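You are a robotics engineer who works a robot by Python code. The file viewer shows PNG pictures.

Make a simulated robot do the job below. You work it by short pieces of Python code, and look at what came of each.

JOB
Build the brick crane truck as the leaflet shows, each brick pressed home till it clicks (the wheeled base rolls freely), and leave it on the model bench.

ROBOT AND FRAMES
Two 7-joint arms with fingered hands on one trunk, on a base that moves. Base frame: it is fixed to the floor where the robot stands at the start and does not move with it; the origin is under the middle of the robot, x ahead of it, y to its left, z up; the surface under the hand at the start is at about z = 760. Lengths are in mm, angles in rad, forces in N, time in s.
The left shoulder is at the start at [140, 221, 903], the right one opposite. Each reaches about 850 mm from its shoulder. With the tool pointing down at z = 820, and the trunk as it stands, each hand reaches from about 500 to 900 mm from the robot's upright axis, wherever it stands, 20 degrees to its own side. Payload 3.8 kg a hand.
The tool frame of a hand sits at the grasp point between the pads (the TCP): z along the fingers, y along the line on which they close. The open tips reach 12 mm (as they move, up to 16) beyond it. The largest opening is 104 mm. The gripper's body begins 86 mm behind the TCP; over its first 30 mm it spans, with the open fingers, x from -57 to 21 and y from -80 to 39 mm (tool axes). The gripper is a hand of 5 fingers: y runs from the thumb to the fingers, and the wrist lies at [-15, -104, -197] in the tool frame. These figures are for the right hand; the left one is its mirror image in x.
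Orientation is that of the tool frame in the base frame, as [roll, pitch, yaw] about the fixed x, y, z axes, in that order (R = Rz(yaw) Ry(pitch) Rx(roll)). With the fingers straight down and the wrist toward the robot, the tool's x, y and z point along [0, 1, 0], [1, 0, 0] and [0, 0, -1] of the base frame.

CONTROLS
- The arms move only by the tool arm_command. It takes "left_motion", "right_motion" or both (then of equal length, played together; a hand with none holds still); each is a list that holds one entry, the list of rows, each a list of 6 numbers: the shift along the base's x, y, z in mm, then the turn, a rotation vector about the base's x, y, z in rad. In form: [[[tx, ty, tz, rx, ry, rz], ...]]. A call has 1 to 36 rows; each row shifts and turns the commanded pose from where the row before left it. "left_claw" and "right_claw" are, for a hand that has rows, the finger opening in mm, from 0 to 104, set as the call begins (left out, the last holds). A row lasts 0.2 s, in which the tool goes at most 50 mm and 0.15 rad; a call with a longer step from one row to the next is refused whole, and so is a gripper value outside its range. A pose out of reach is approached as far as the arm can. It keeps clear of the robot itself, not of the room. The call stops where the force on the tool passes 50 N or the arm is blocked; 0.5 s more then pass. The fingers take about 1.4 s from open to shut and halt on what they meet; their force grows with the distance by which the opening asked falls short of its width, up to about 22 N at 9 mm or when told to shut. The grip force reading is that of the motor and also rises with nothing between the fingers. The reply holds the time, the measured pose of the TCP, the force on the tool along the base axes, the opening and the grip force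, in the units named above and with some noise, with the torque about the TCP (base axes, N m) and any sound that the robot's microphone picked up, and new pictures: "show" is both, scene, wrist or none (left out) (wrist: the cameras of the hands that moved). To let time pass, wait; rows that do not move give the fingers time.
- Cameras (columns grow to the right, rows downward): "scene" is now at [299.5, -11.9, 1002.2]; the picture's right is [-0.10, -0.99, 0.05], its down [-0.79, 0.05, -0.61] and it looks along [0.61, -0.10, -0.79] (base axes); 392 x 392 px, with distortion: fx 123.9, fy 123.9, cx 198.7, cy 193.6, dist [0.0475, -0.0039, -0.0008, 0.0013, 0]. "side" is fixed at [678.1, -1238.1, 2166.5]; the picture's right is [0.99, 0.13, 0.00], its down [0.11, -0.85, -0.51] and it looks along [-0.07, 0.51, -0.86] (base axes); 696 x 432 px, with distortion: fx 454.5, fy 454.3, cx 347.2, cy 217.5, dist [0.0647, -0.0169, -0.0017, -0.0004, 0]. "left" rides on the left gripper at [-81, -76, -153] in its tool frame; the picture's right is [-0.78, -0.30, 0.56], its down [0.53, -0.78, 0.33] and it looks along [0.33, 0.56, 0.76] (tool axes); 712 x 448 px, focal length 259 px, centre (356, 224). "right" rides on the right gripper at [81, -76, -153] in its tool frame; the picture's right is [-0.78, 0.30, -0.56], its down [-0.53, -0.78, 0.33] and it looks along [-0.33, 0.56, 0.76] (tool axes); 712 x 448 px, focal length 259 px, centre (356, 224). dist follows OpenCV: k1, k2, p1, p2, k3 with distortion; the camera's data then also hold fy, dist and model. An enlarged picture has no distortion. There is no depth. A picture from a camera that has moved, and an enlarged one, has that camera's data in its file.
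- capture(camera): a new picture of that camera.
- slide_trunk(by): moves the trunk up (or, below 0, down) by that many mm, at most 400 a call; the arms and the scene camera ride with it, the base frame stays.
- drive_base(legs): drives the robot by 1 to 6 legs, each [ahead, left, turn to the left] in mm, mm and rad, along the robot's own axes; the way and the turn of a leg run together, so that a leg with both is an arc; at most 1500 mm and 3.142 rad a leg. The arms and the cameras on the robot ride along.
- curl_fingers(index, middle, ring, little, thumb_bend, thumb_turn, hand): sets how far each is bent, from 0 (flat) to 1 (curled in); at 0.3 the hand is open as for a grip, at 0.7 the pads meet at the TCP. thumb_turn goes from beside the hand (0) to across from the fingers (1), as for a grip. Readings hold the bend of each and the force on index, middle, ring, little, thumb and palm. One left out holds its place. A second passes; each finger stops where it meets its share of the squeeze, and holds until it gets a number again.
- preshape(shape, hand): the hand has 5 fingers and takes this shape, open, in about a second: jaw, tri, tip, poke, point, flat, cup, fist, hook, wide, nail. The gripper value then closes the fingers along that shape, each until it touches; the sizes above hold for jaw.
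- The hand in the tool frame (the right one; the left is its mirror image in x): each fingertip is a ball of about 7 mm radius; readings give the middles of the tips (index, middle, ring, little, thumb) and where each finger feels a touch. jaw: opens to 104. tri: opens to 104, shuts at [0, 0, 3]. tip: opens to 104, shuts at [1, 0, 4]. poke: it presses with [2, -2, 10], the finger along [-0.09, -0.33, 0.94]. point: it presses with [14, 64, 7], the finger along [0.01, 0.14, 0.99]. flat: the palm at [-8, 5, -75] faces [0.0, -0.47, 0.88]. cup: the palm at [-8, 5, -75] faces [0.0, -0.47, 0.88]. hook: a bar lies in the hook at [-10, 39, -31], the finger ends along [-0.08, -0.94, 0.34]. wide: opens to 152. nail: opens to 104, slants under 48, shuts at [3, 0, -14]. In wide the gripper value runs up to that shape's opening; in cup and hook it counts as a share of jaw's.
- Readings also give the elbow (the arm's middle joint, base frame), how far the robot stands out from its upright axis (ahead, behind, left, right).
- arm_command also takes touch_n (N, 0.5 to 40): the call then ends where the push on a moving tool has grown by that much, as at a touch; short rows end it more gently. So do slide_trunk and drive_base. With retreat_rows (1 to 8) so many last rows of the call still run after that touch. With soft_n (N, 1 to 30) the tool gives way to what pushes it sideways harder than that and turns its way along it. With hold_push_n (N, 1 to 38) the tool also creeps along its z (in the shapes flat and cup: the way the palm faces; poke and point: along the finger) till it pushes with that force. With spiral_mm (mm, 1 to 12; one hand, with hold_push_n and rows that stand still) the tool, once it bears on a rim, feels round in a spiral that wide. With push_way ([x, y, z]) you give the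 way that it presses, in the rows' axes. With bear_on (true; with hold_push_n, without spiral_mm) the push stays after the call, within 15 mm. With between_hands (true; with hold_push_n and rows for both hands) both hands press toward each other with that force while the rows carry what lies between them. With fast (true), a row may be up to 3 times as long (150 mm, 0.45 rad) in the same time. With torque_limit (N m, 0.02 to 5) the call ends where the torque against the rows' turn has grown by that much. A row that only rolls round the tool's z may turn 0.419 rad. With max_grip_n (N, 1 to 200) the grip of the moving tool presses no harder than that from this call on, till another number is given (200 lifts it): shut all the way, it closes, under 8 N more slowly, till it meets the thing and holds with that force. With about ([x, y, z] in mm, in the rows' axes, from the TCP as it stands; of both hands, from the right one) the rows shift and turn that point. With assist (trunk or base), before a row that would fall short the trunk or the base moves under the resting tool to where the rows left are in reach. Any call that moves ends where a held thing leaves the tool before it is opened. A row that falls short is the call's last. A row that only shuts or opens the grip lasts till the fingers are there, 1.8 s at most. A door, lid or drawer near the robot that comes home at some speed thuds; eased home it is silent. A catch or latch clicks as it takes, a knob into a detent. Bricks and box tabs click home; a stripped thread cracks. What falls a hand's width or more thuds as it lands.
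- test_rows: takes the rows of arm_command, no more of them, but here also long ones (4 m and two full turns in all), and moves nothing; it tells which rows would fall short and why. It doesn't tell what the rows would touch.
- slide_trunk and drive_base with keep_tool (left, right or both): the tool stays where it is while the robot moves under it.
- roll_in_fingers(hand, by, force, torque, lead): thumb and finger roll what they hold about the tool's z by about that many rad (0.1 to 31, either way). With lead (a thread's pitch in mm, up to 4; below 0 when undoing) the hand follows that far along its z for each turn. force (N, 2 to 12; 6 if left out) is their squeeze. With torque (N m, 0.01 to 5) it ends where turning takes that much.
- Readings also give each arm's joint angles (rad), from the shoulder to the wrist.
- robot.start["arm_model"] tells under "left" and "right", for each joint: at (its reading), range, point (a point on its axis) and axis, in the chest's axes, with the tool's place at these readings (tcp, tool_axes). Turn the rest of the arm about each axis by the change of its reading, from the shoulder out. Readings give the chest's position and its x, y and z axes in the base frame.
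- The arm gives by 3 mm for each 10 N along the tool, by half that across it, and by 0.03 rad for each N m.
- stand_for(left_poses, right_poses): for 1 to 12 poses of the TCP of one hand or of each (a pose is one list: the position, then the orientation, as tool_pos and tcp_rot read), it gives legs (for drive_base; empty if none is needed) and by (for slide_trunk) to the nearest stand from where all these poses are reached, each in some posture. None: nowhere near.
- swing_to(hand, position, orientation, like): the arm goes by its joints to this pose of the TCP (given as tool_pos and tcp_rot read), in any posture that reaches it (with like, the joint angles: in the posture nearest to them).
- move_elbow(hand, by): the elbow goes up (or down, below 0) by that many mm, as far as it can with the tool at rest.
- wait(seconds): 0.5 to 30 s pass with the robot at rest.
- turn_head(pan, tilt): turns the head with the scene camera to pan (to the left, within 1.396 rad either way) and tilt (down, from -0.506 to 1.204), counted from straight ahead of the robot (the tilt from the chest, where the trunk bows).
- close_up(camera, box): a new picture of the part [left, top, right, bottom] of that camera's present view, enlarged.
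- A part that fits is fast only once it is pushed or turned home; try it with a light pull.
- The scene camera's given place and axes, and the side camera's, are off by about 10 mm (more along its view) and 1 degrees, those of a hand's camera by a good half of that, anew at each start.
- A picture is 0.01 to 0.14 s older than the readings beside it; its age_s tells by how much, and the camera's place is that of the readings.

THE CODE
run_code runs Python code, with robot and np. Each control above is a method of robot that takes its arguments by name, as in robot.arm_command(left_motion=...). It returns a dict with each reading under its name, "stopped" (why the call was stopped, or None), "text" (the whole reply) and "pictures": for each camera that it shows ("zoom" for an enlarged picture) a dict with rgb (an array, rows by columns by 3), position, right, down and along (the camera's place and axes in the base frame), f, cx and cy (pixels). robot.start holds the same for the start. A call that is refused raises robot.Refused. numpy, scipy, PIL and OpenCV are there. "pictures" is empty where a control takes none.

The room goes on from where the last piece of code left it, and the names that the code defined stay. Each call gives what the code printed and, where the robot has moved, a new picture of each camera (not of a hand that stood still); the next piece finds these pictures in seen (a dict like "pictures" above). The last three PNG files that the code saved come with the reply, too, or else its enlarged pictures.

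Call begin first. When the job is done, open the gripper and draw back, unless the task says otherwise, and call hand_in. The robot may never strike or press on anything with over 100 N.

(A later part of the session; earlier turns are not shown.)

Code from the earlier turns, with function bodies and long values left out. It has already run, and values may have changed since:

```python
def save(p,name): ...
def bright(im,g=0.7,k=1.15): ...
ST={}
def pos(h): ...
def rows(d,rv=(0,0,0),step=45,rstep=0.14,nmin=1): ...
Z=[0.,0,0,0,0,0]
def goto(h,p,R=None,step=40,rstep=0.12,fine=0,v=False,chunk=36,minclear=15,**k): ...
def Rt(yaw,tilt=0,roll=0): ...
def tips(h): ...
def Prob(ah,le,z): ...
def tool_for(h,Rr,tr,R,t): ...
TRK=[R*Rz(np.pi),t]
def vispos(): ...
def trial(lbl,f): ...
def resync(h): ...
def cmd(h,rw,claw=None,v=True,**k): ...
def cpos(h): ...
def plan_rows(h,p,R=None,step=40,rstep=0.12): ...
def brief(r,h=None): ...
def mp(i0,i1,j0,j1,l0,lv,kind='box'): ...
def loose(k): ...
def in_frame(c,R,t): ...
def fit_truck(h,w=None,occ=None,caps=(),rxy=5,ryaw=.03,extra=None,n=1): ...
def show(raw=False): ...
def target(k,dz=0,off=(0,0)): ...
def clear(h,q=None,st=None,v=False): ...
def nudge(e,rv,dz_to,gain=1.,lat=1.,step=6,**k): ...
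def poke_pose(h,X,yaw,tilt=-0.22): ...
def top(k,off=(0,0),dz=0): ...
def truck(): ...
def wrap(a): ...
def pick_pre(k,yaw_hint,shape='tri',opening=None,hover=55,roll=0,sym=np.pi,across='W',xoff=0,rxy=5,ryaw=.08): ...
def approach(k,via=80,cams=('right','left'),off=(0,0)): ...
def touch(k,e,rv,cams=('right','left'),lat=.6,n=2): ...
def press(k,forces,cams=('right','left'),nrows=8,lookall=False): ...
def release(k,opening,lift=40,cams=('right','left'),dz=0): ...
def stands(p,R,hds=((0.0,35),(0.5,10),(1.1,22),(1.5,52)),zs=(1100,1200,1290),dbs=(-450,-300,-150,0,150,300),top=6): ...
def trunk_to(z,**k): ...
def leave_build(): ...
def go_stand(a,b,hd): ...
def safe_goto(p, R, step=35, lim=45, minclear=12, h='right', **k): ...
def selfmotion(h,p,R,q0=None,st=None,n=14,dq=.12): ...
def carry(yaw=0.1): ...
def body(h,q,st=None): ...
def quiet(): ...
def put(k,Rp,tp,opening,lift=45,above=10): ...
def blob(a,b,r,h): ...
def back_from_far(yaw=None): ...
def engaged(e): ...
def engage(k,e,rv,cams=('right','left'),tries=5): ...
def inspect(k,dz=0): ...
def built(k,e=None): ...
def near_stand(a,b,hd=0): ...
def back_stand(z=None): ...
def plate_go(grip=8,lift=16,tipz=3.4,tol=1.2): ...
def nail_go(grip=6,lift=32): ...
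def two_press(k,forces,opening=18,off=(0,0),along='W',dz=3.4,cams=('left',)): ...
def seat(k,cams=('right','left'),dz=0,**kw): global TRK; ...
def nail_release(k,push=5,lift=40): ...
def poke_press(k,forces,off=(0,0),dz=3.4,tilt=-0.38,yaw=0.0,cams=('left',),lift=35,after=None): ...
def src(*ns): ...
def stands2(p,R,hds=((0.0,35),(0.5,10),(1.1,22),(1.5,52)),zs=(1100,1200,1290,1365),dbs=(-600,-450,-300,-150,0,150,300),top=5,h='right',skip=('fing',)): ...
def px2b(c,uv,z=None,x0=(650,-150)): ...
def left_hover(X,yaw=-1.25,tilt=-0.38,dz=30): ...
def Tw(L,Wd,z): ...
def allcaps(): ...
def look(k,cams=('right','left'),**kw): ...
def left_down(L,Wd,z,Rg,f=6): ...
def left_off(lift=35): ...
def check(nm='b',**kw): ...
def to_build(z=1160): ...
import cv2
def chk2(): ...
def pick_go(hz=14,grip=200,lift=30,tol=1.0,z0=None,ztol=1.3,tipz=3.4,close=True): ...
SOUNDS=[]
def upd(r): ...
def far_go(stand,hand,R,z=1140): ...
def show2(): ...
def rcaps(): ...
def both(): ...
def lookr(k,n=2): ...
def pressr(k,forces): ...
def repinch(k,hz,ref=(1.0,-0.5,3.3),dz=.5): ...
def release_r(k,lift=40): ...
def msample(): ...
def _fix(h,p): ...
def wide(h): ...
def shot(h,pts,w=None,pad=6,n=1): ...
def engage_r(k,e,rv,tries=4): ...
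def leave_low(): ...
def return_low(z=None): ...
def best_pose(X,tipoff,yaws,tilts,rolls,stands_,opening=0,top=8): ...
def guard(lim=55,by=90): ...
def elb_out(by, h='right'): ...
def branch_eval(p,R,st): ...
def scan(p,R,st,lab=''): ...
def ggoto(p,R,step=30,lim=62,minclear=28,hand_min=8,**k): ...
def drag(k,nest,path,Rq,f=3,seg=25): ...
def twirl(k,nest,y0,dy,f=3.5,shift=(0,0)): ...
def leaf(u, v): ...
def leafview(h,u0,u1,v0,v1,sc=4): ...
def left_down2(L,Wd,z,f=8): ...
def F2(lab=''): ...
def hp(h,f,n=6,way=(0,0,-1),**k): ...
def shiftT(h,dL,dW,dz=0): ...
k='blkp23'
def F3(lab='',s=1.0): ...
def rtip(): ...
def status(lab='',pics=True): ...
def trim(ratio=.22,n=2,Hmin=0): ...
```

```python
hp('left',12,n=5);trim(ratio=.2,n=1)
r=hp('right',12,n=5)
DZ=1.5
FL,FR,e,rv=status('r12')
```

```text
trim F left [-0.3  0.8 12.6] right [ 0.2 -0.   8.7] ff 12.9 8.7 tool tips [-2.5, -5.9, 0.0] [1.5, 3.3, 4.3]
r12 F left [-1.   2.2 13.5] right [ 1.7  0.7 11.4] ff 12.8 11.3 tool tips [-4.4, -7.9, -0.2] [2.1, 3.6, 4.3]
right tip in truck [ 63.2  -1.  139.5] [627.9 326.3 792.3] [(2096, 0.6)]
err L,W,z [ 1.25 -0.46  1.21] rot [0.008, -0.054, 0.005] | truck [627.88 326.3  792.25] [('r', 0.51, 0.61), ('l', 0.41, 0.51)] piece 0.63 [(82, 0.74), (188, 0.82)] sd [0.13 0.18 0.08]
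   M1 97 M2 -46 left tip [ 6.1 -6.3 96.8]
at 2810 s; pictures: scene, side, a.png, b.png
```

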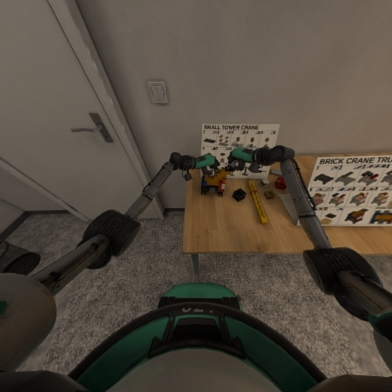

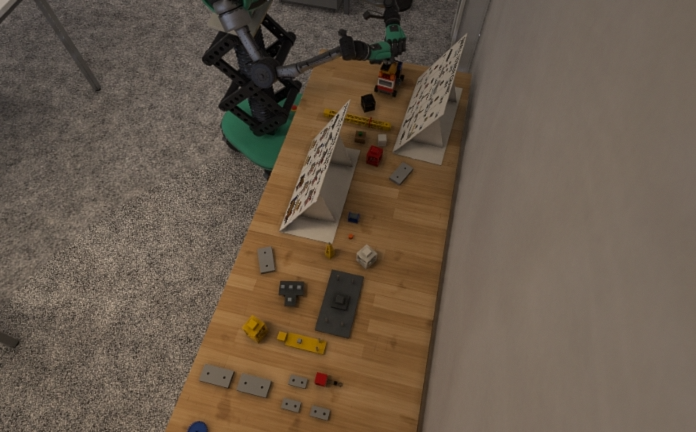

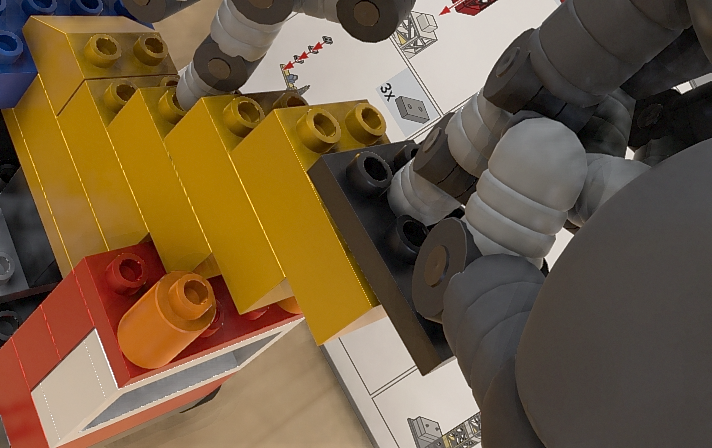

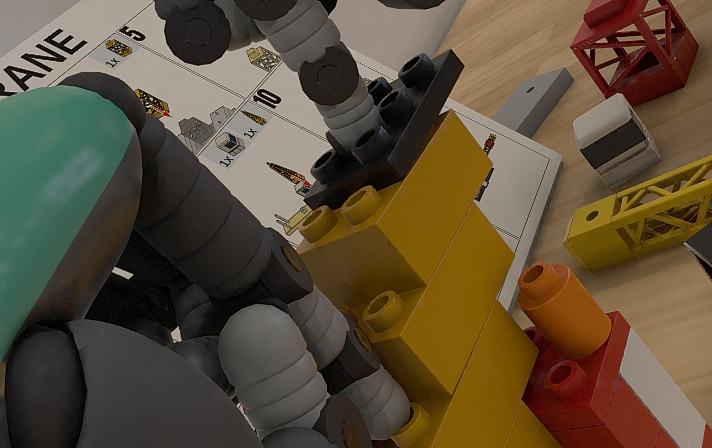

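```python
for i in range(4):
    FL,FR=F3('  lean',1.2);H=(FR[0]-FL[0])/2
    if H>2.9: break
    shiftT('right',-.8,0)
DZ=1.2
FL,FR,e,rv=status('leaned')
```

```text
lean F left [-1.6  0.8 12.5] right [ 1.9  0.5 12. ] ff 12.9 11.2 tool tips [-3.0, -6.4, -0.3] [2.8, 2.1, 4.4]
   ## SOUND 2812.4 heard: pop
  lean F left [-2.   0.9 11.5] right [ 2.5  0.4 11.2] ff 13.3 11.1 tool tips [-3.4, -5.8, -0.2] [2.8, 2.1, 4.4]
  lean F left [-1.7  1.7 14.3] right [ 3.   0.5 11. ] ff 14.9 11.6 tool tips [-4.1, -6.2, 0.0] [2.9, 2.7, 3.8]
  lean F left [-4.6  0.1 12.1] right [3.5 0.6 9.4] ff 14.9 11.3 tool tips [-2.4, -4.8, -0.5] [2.9, 2.7, 3.8]
leaned F left [-3.3  1.6 12.3] right [ 3.1 -0.5  9.9] ff 14.6 11.2 tool tips [-4.2, -7.3, -0.1] [1.9, 3.4, 4.7]
right tip in truck [ 63.9  -0.7 138.9] [628.  328.6 792. ] [(2119, 0.6)]
err L,W,z [ 1.39 -0.48  0.65] rot [0.009, -0.028, 0.009] | truck [628.02 328.57 791.98] [('r', 0.52, 0.61), ('l', 0.43, 0.49)] piece 0.51 [(91, 0.62), (188, 0.81)] sd [0.13 0.18 0.08]
err L,W,z [ 1.35 -0.48  0.65] rot [0.01, -0.028, 0.013] | truck [628.03 328.58 791.97] [('r', 0.5, 0.6), ('l', 0.43, 0.49)] piece 0.54 [(90, 0.69), (187, 0.79)] sd [0.14 0.18 0.08]
   M1 -1 M2 -129 left tip [ 7.7 -4.3 97.3]
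at 2819 s; pictures: scene, side, a.png, b.png
```

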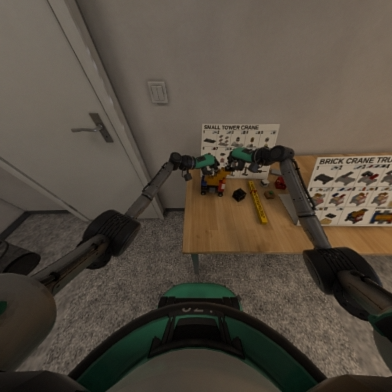

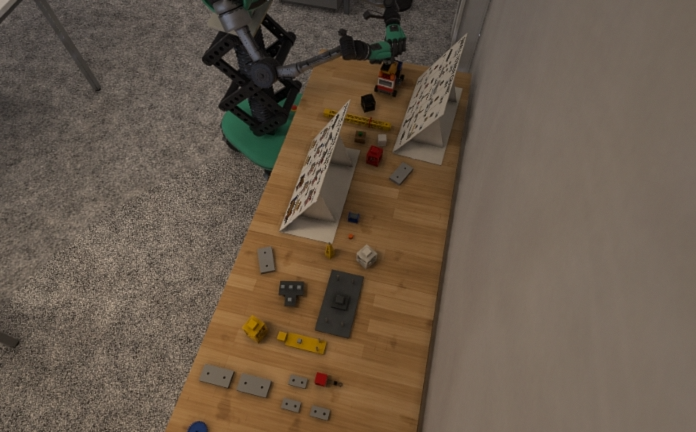

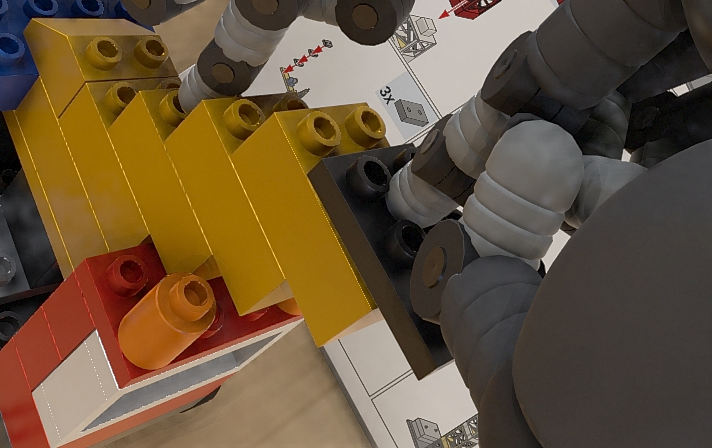

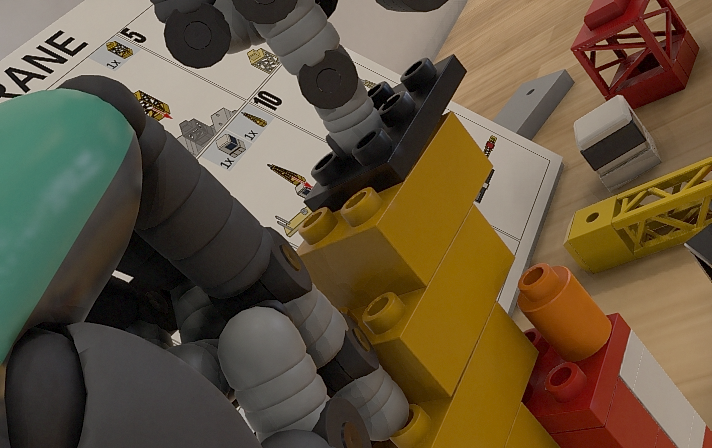

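```python
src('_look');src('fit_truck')
def zoomT(h,pts,nm,pad=3,n=3):
    w=wide(h);q=w.proj(np.array([Tw(*p) for p in pts]));cx,cy=(q.min(0)+q.max(0))/2
    hw=max((q[:,0].max()-q[:,0].min())/2+pad,55);hh=max((q[:,1].max()-q[:,1].min())/2+pad,35)
    b=[int(max(0,cx-hw)),int(max(0,cy-hh)),int(min(712,cx+hw)),int(min(448,cy+hh))]
    im=np.mean([robot.close_up(camera=h,box=b)['pictures']['zoom']['rgb'] for i in range(n)],0).astype(np.uint8)
    im=bright(im);save(cv2.resize(im,None,fx=1.5,fy=1.5,interpolation=cv2.INTER_CUBIC),nm);return im
zoomT('left',[(0,-16,68),(50,-16,112),(16,0,112),(32,-16,68)],'a.png')
zoomT('right',[(0,-16,68),(50,-16,112),(16,-16,112),(48,-16,68)],'b.png')
zoomT('left',[(32,-16,105),(96,-16,135),(48,16,140),(80,-16,105)],'c.png')
```

```text
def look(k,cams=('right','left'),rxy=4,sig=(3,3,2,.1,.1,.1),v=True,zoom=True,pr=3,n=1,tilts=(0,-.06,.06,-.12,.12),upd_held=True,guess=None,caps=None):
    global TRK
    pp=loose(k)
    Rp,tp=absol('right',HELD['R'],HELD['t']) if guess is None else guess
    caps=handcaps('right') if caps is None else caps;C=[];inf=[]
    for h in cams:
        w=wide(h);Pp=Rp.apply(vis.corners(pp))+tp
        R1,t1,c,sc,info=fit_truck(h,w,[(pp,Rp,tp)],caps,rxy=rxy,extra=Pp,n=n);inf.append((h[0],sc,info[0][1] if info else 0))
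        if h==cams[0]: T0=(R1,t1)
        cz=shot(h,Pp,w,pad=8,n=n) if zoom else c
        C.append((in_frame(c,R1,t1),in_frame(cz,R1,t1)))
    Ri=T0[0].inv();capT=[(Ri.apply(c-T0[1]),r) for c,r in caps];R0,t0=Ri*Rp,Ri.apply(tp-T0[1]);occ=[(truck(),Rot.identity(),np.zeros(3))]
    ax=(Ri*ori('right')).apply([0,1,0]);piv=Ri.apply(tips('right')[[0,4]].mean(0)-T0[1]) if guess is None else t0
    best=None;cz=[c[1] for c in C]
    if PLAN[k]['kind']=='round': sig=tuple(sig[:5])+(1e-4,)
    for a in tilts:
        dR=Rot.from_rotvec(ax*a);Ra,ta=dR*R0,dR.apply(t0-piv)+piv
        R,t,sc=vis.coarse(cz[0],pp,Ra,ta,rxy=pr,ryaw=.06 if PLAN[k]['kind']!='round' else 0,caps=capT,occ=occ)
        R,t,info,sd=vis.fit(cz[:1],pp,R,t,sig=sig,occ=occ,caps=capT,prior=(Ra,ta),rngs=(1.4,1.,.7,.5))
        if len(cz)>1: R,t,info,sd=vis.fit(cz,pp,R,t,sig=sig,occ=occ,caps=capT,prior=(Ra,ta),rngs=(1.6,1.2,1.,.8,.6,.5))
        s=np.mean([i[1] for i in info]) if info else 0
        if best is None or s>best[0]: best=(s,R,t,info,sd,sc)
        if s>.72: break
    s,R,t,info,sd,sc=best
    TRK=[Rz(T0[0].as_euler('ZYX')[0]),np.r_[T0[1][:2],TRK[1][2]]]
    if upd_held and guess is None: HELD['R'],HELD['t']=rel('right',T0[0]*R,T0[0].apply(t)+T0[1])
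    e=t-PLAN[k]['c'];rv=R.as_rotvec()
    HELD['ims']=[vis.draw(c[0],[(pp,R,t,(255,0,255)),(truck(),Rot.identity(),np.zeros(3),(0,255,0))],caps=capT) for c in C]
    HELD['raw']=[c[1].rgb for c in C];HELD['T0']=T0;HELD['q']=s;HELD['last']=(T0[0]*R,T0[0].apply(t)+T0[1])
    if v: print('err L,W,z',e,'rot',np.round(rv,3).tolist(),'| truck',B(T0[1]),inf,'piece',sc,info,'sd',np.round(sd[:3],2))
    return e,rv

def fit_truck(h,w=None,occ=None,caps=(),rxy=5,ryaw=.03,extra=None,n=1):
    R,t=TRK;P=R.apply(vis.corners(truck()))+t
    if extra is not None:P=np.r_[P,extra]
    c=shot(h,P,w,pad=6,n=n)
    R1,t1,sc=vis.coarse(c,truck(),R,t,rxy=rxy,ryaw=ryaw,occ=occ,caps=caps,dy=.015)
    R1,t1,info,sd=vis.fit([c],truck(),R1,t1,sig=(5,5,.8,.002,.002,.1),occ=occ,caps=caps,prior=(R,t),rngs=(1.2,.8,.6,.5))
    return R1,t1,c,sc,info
at 2819 s; pictures: a.png, b.png, c.png
```

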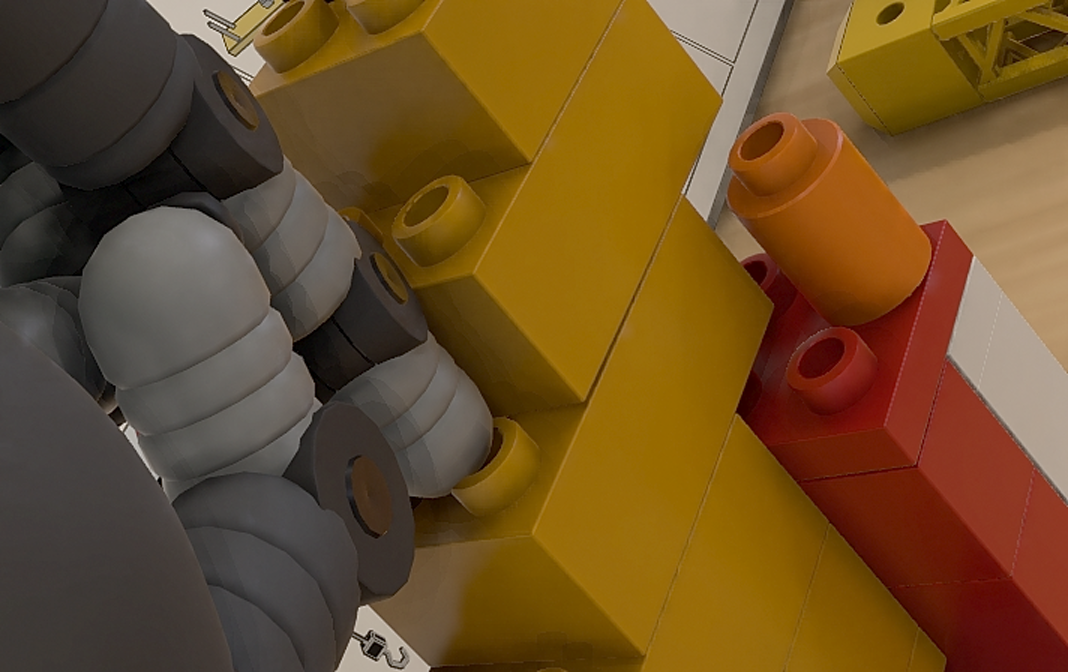

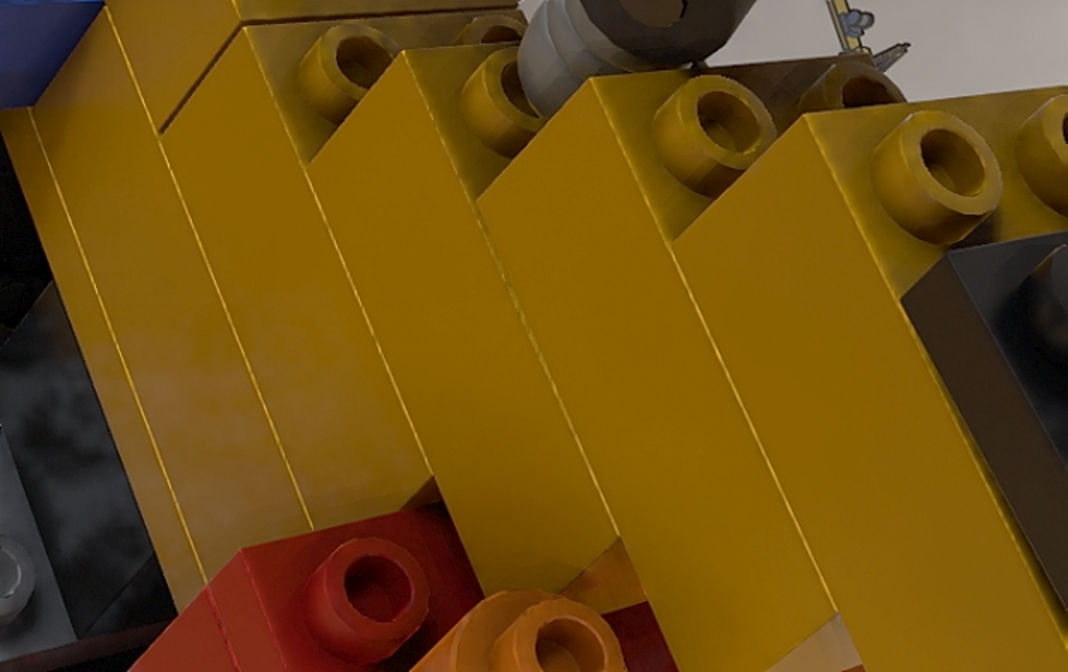

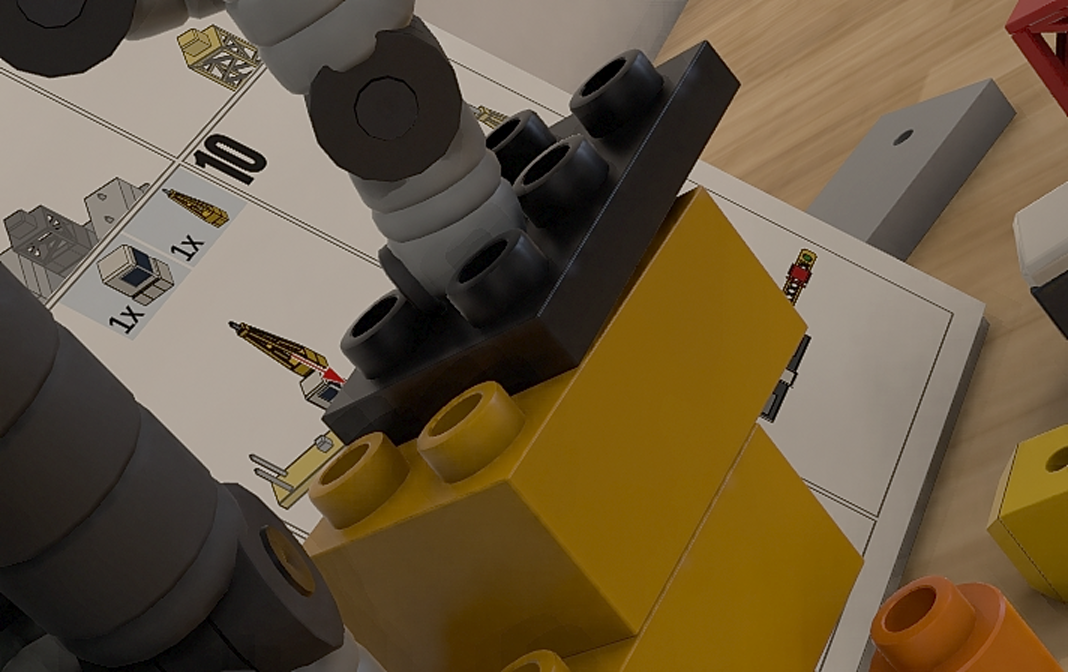

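```python
hp('right',7,n=5);F3('r7',.5)
shiftT('right',.8,0);hp('left',8,n=5);hp('right',4,n=5);FL,FR=F3('r4',.8)
if (FR[0]-FL[0])/2>1.8: shiftT('right',.8,0);F3('eased',.6)
hp('right',1.5,n=5);F3('r1.5',.5)
cmd('right',rows([0,0,6],step=1.5)+rows([0,0,24],step=8),v=False)
F3('right off',.6)
hp('left',1.5,n=6);F3('l1.5',.5)
cmd('left',rows(np.array([0,0,6]),step=2)+rows(np.array([0,0,26])+TRK[0].apply([-3,0,0]),step=7)+[Z,Z],v=False)
F3('left off',.6)
DZ=1.2;e,rv=seat(k,dz=DZ,rxy=8);show();both()
```

```text
r7 F left [-3.8 -0.2 11.7] right [3.5 1.5 7.8] ff 15.3 8.8 tool tips [-3.5, -6.1, -0.2] [1.7, 2.5, 3.6]
r4 F left [-1.8  0.9  7.8] right [1.1 0.1 4.1] ff 9.6 4.9 tool tips [-4.2, -7.3, -0.5] [2.0, 3.8, 4.2]
r1.5 F left [-1.7  0.5  8.7] right [ 0.7 -0.6  0.3] ff 10.8 2.4 tool tips [-4.4, -8.4, -0.1] [2.0, 3.8, 4.2]
right off F left [-0.5  0.7  8.8] right [ 0.4 -0.1  1. ] ff 9.4 0.0 tool tips [-4.4, -7.1, 0.7] [1.4, 0.7, 3.4]
l1.5 F left [ 0.9 -0.6  0.5] right [0.4 0.5 0.6] ff 0.8 0.0 tool tips [-2.7, -5.1, 0.0] [1.4, 0.7, 3.4]
left off F left [ 0.3  0.5 -0.7] right [0.6 0.2 0.9] ff 0.0 0.1 tool tips [-2.2, 0.7, 2.9] [1.4, 0.7, 3.4]
err L,W,z [-6.31 -0.12  0.97] rot [0.008, -0.029, 0.004] | truck [627.56 320.24 791.62] [('r', 0.38, 0.64), ('l', 0.55, 0.52)] piece 0.07 [(277, 0.42), (252, 0.5)] sd [0.11 0.18 0.11]
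err L,W,z [ 0.87 -0.19  0.95] rot [-0.001, -0.035, 0.0] | truck [627.56 320.27 791.63] [('r', 0.52, 0.63), ('l', 0.54, 0.5)] piece 0.62 [(277, 0.95), (250, 0.89)] sd [0.06 0.1  0.07]
[('right', [627.5, 320.3, 791.6], -1.693, 0.6), ('left', [626.2, 321.0, 791.8], -1.6907, 0.5)] [619.8 262.5 962.4] [619.8 262.5 962.4] [0.681, 0.398, -0.215, 1.649, 0.941, -1.168, -0.408]
at 2836 s; pictures: scene, right, left, side, a.png, b.png
```

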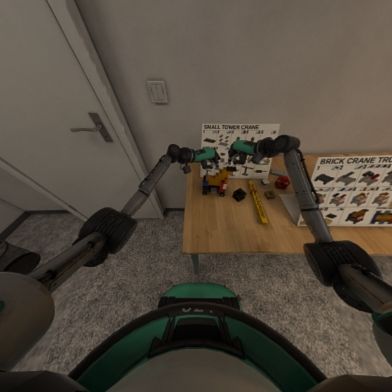

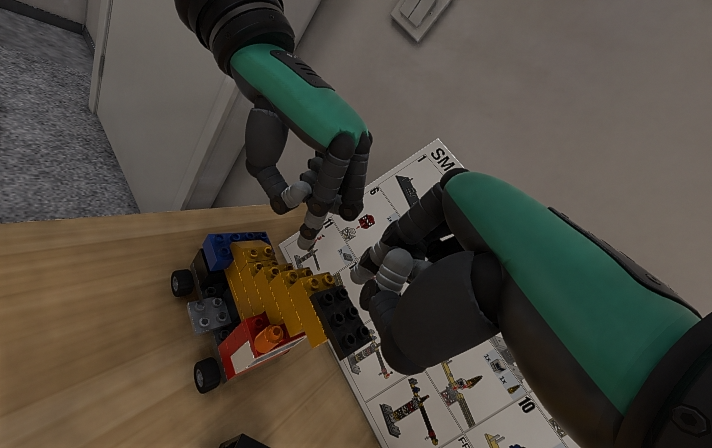

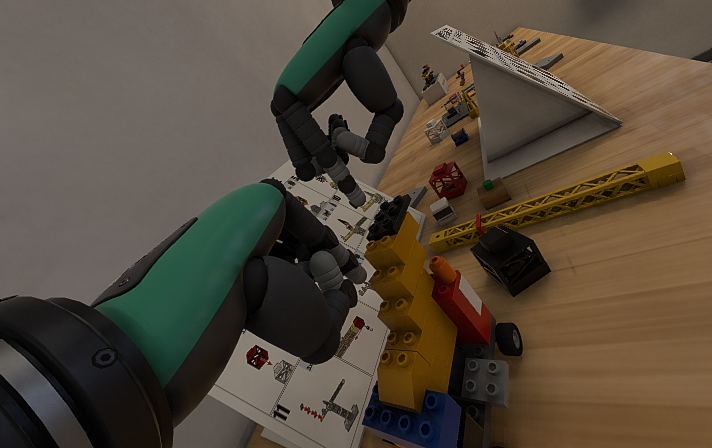

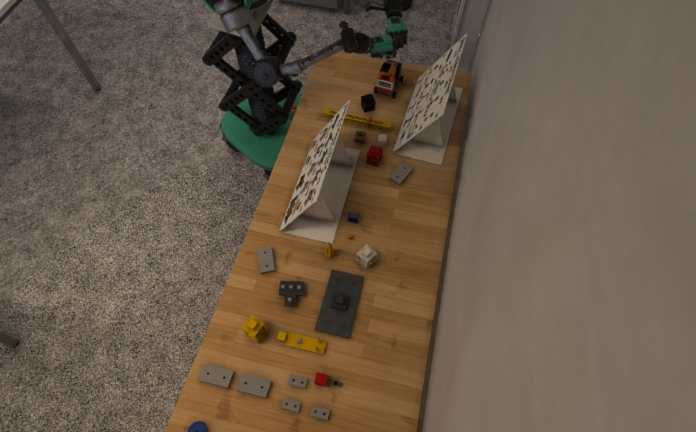

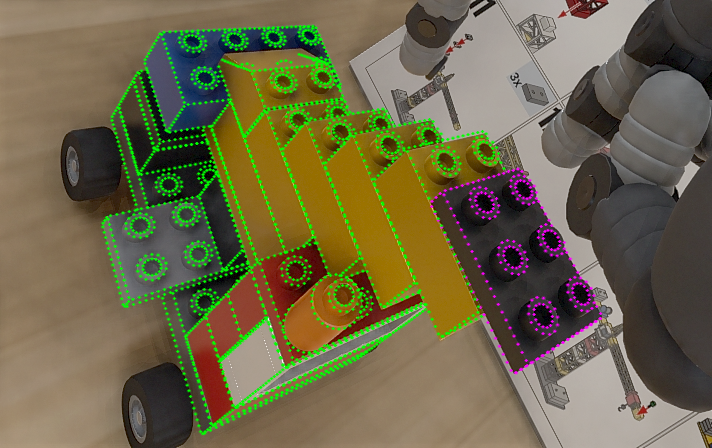

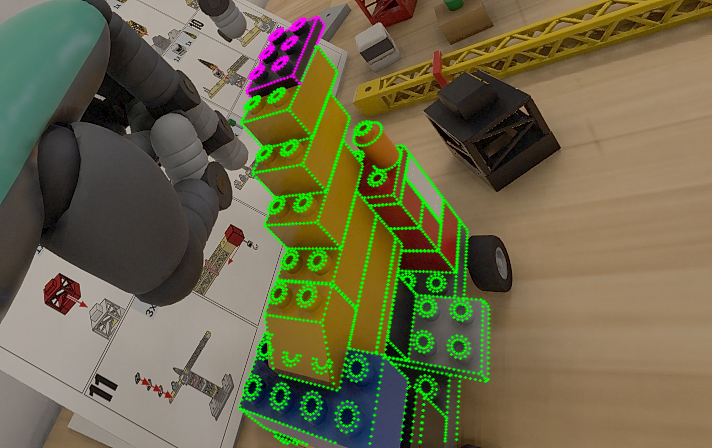

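```python
goto('right',pos('right')+TRK[0].apply([40,-10,12]),None,step=15)
tipL=np.array(ST['left_fingertips'][0]);Rl=Rt(-1.3,-0.6)
goto('left',Tw(20,0,140)-Rl.apply(tipL),Rl,step=10,v=True);cmd('left',[Z]*2,v=False)
zoomT('left',[(0,-16,68),(50,-16,112),(16,0,112),(32,-16,68)],'c.png')
left_down2(22.5,0.5,119.2)
F3('touch',.6)
```

```text
left at [625.97 302.5  934.1 ] err 1.02 0.0052 clear 133 q [0.984, 0.035, -0.538, 0.981, 1.477, -0.99, -1.114]
truck by left [627.88 321.07 791.71] 0.47 [(1931, 0.54)] move [  0.86  -1.21 -12.43]
left tip off [ 1.21 -2.02 -6.7 ] 0.41 [(1948, 0.54)]
left t 2843.3 B [624.79 300.73 912.2 ] F [0.1, -0.2, 1.1] M [0.0, 0.0, 0.01] open 0.0 ff [1.5, 0.0, 0.0, 0.1, 0.0, 0.0] stop: stopped in row 8 (left hand): the force on the tool changed by as much as was asked; the commanded pose now lies on the row's line, as far along as the tool got
tip in truck [ 22.4   1.7 118.5] [625.13 321.45 791.36] [(1949, 0.55)]
touch F left [-1.   1.2  1.9] right [ 0.4 -1.  -0.3] ff 1.4 0.1 tool tips [-2.7, -1.0, 2.7] [1.4, 0.7, 3.4]
at 2844 s; pictures: scene, right, left, side, c.png
```

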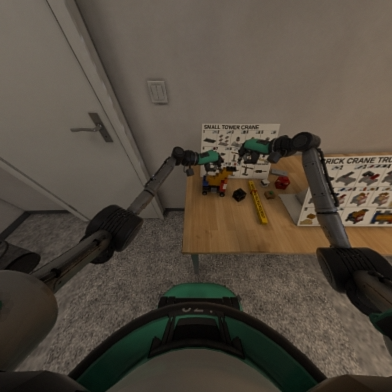

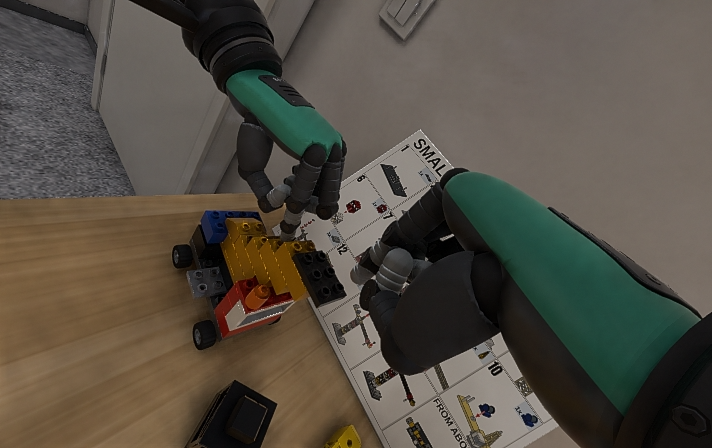

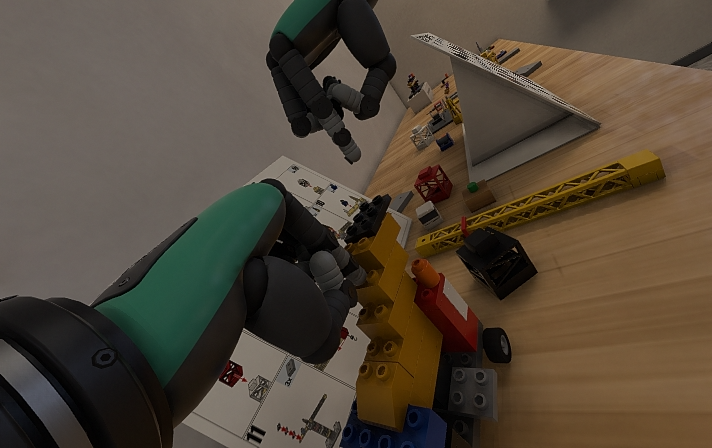

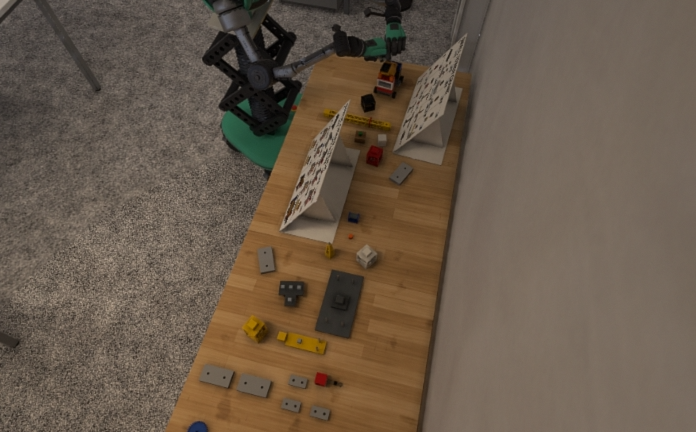

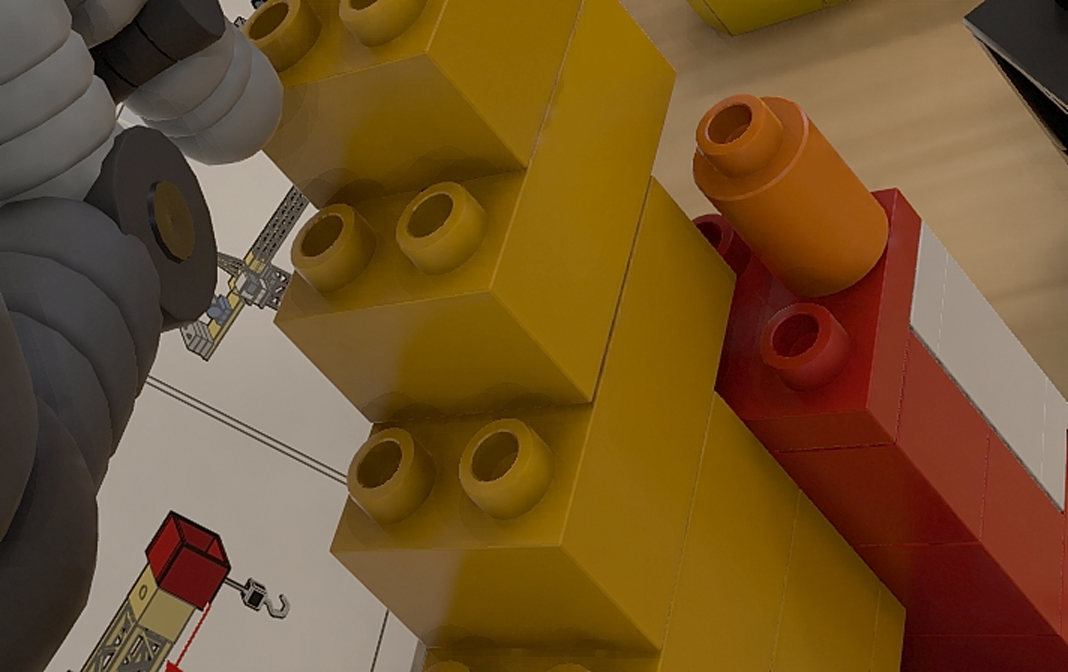

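```python
n0=len(SOUNDS)
for f in (4,7,10,13,16,20):
    r=hp('left',f,n=5);FL,FR=F3('l%g'%f,.6)
    if len(SOUNDS)>n0 or r['stopped']: break
    if abs(FL[1])>.2*f+1: shiftT('left',0,np.clip(FL[1]/2,-1.2,1.2));F3('  W',.5)
    if len(SOUNDS)>n0: break
print(SOUNDS[n0:])
e,rv=seat(k,dz=DZ,rxy=9);e,rv=seat(k,dz=DZ,rxy=4)
print('left tip',TRK[0].inv().apply(tips('left')[0]-TRK[1]).round(1))
zoomT('left',[(0,-16,68),(50,-16,112),(16,0,112),(32,-16,68)],'a.png');zoomT('right',[(0,-16,68),(80,-16,132),(16,-16,112),(48,-16,68)],'b.png')
```

```text
l4 F left [0.1 0.2 3.7] right [ 0.3 -0.3  0.6] ff 4.5 0.0 tool tips [-1.9, -0.2, 3.3] [1.4, 0.7, 3.4]
   ## SOUND 2847.6 heard: click
l7 F left [-0.5 -0.5  7. ] right [-0.9 -0.9 -0.8] ff 7.5 0.0 tool tips [-1.9, -0.2, 3.3] [1.4, 0.7, 3.4]
[(2847.6, 'heard: click')]
err L,W,z [ 0.74 -0.1   1.1 ] rot [-0.004, -0.042, 0.001] | truck [627.82 318.78 791.88] [('r', 0.51, 0.65), ('l', 0.55, 0.55)] piece 0.58 [(280, 0.96), (249, 0.87)] sd [0.07 0.1  0.06]
err L,W,z [ 0.77 -0.09  1.11] rot [-0.003, -0.042, -0.001] | truck [627.8  318.79 791.9 ] [('r', 0.54, 0.67), ('l', 0.54, 0.56)] piece 0.58 [(280, 0.96), (251, 0.86)] sd [0.07 0.1  0.06]
left tip [ 20.   -1.8 115.4]
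at 2848 s; pictures: scene, side, a.png, b.png
```

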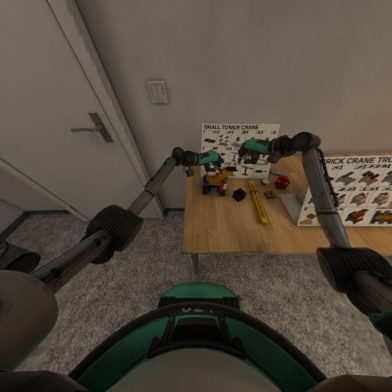

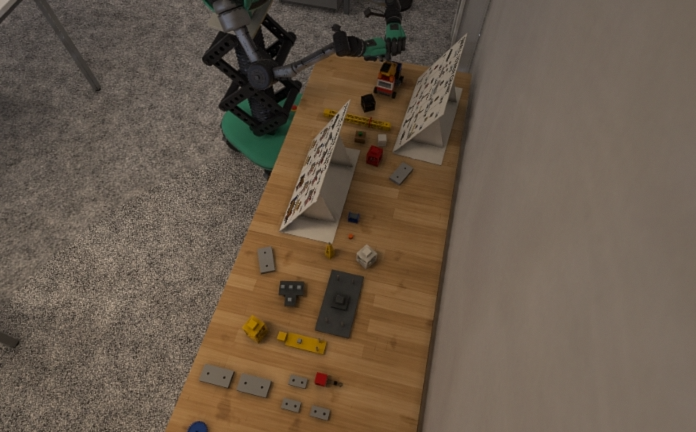

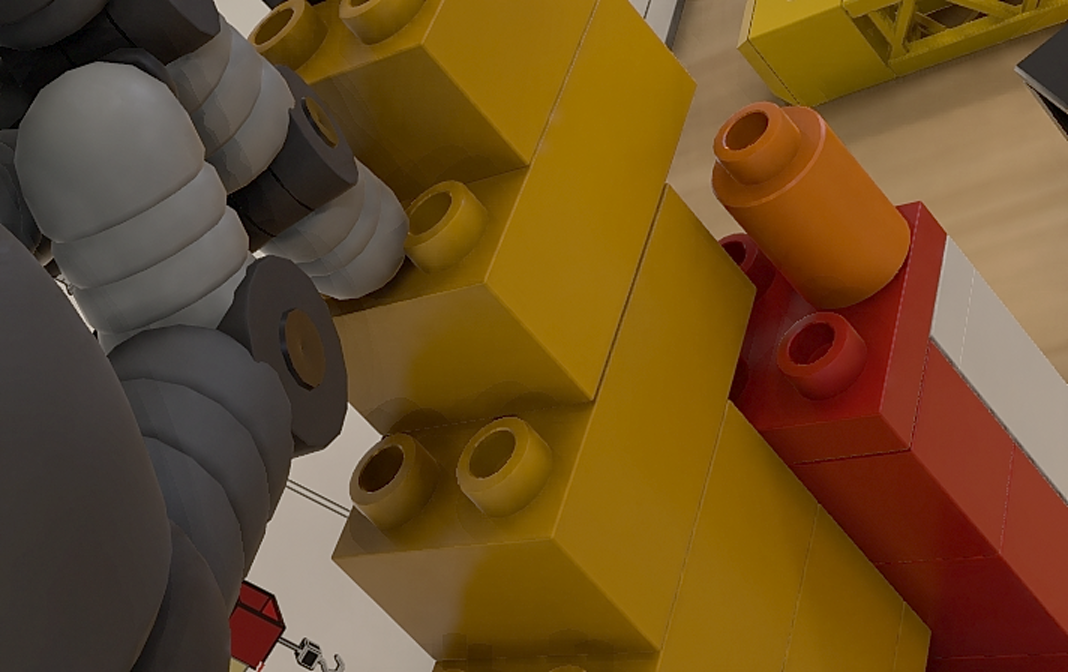

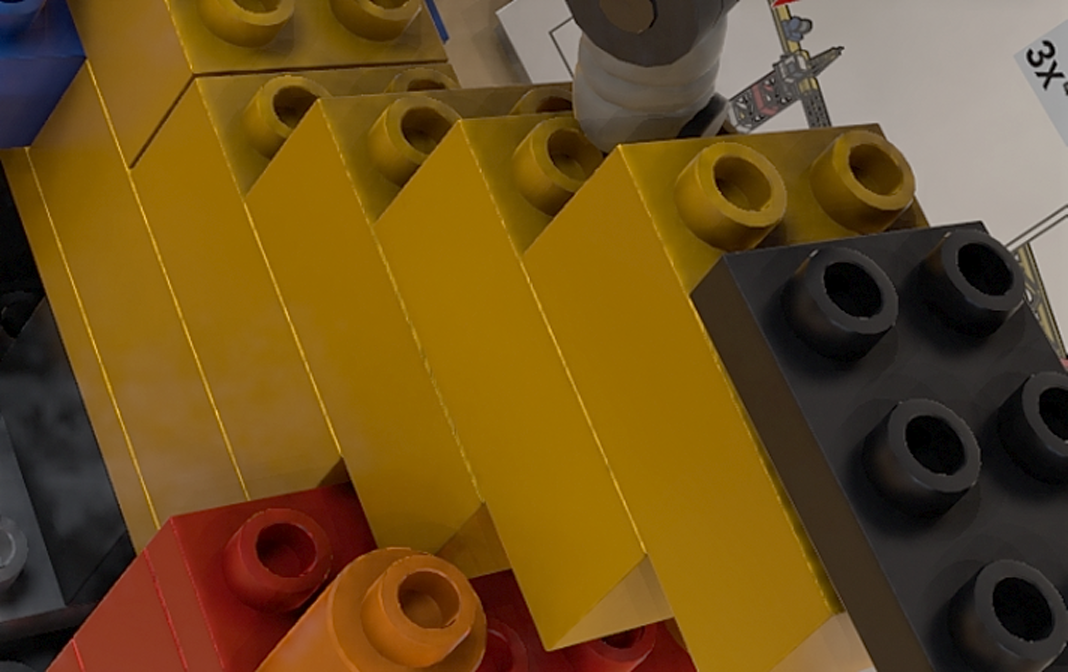

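```python
for f in (11,15):
    r=hp('left',f,n=5);FL,FR=F3('l%g'%f,.6)
    if abs(FL[1])>.2*f+1: shiftT('left',0,np.clip(FL[1]/2,-1.2,1.2));F3('  W',.5)
e,rv=seat(k,dz=DZ,rxy=9)
zoomT('left',[(0,-16,68),(50,-16,112),(16,0,112),(32,-16,68)],'a.png')
hp('left',7,n=5);hp('left',1.5,n=6);F3('light',.5)
cmd('left',rows(np.array([0,0,5]),step=2)+rows(np.array([0,0,14])+TRK[0].apply([-4,0,0]),step=7)+[Z,Z],v=False)
e,rv=seat(k,dz=DZ,rxy=9);e,rv=seat(k,dz=DZ,rxy=4)
zoomT('left',[(0,-16,68),(50,-16,112),(16,0,112),(32,-16,68)],'b.png');print(SOUNDS[n0:])
```

```text
l11 F left [-0.1 -0.1 10.9] right [ 0.3 -0.   0.1] ff 12.7 0.1 tool tips [-1.7, 2.2, 4.3] [1.4, 0.7, 3.4]
l15 F left [-0.4  0.1 15.1] right [ 0.1 -0.1  0.1] ff 15.6 0.0 tool tips [-1.5, 0.6, 3.6] [1.4, 0.7, 3.4]
err L,W,z [0.62 0.02 1.03] rot [0.003, -0.044, 0.002] | truck [627.15 317.34 792.33] [('r', 0.55, 0.65), ('l', 0.44, 0.58)] piece 0.58 [(279, 0.97), (249, 0.84)] sd [0.06 0.1  0.06]
light F left [ 0.3 -0.1 -0.6] right [ 1.  -0.2  0.2] ff 0.3 0.1 tool tips [-2.2, 1.0, 2.6] [1.4, 0.7, 3.4]
err L,W,z [0.42 0.02 1.1 ] rot [0.004, -0.045, 0.002] | truck [626.2  315.93 791.98] [('r', 0.55, 0.66), ('l', 0.43, 0.56)] piece 0.57 [(280, 0.97), (252, 0.9)] sd [0.06 0.09 0.06]
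err L,W,z [ 0.46 -0.05  1.12] rot [0.004, -0.046, 0.002] | truck [626.2  315.94 792.  ] [('r', 0.54, 0.64), ('l', 0.42, 0.56)] piece 0.59 [(280, 0.96), (252, 0.89)] sd [0.06 0.09 0.06]
[(2847.6, 'heard: click')]
at 2859 s; pictures: scene, left, side, a.png, b.png
```

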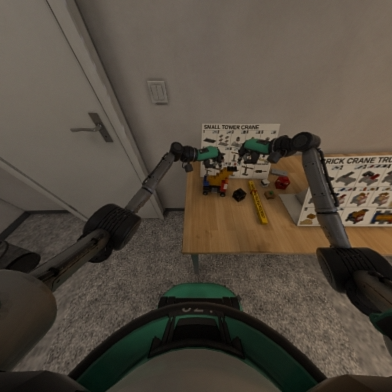

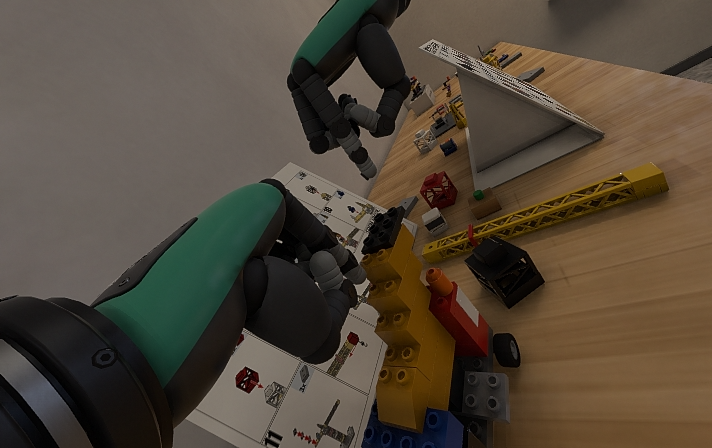

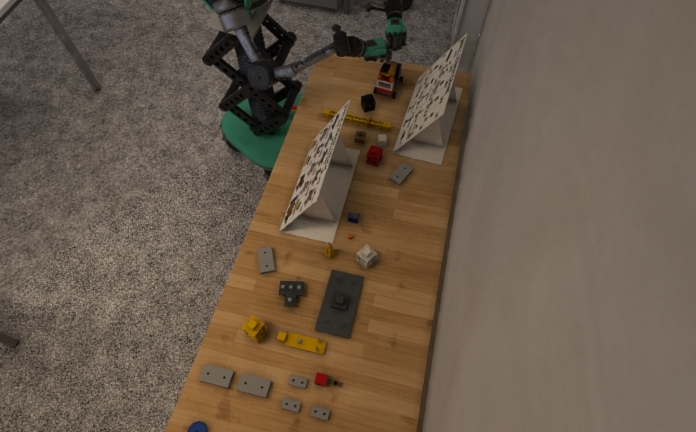

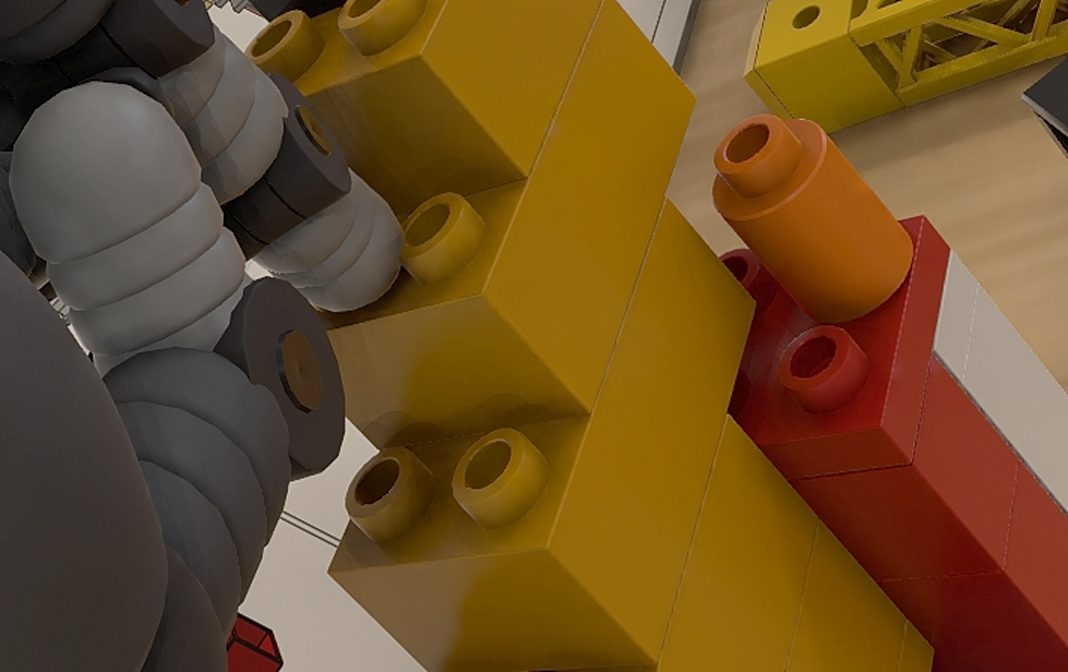

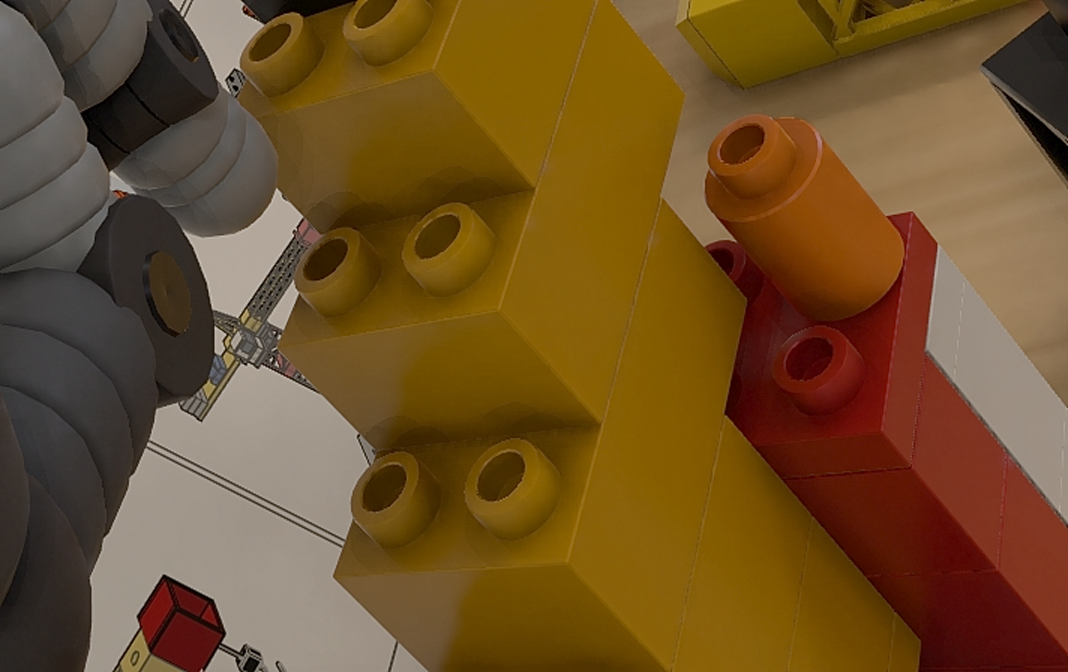

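```python
tipL=np.array(ST['left_fingertips'][0])
goto('left',Tw(3,0,128)-Rl.apply(tipL),Rl,step=8);goto('left',Tw(3,0,116)-Rl.apply(tipL),Rl,step=6);cmd('left',[Z]*2,v=False)
left_down2(4.5,0.3,99.)
F3('touch',.6)
hp('left',5,n=5);FL,FR=F3('l5',.8)
if abs(FL[1])>1.5: shiftT('left',0,np.clip(FL[1]/2,-1.2,1.2));F3('  W',.6)
e,rv=seat(k,dz=DZ,rxy=9);e,rv=seat(k,dz=DZ,rxy=4)
R1,t1,c,sc,info=fit_truck('left',None,None,allcaps(),rxy=5);print('left tip',R1.inv().apply(tips('left')[0]-t1).round(1))
zoomT('left',[(0,-16,68),(50,-16,112),(16,0,112),(32,-16,68)],'a.png')
```

```text
truck by left [626.86 318.38 792.82] 0.5 [(2233, 0.56)] move [ 0.56  0.83 -7.62]
left tip off [ 1.85 -1.86 -9.96] 0.47 [(2297, 0.57)]
left t 2865.8 B [626.48 314.77 892.  ] F [-0.8, -0.5, 1.0] M [0.0, -0.02, 0.01] open 0.0 ff [0.9, 0.0, 0.0, 0.0, 0.1, 0.0] stop: stopped in row 11 (left hand): the force on the tool changed by as much as was asked; the commanded pose now lies on the row's line, as far along as the tool got
tip in truck [ 4.4  0.2 98.2] [625.77 316.28 792.09] [(2280, 0.55)]
touch F left [0.1 0.2 1.3] right [ 0.4 -0.4 -1.1] ff 1.0 0.0 tool tips [-2.7, -0.2, 3.1] [1.4, 0.7, 3.4]
l5 F left [-0.1 -0.2  4.7] right [-0.2  0.8 -0.1] ff 4.6 0.0 tool tips [-2.3, 3.9, 4.6] [1.4, 0.7, 3.4]
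err L,W,z [-2.81 -0.73  1.52] rot [0.005, -0.01, 0.054] | truck [626.33 311.94 792.55] [('r', 0.56, 0.66), ('l', 0.43, 0.53)] piece 0.07 [(279, 0.51), (251, 0.55)] sd [0.12 0.13 0.08]
err L,W,z [ 0.64 -0.22  1.17] rot [0.002, -0.044, 0.003] | truck [626.34 311.95 792.61] [('r', 0.56, 0.65), ('l', 0.45, 0.53)] piece 0.6 [(279, 0.96), (247, 0.8)] sd [0.06 0.1  0.06]
err L,W,z [ 0.64 -0.22  1.18] rot [0.002, -0.044, 0.003] | truck [626.33 311.94 792.62] [('r', 0.56, 0.65), ('l', 0.44, 0.53)] piece 0.59 [(279, 0.96), (247, 0.8)] sd [0.06 0.1  0.06]
left tip [ 5.8  2.1 98.3]
at 2869 s; pictures: scene, left, side, a.png
```

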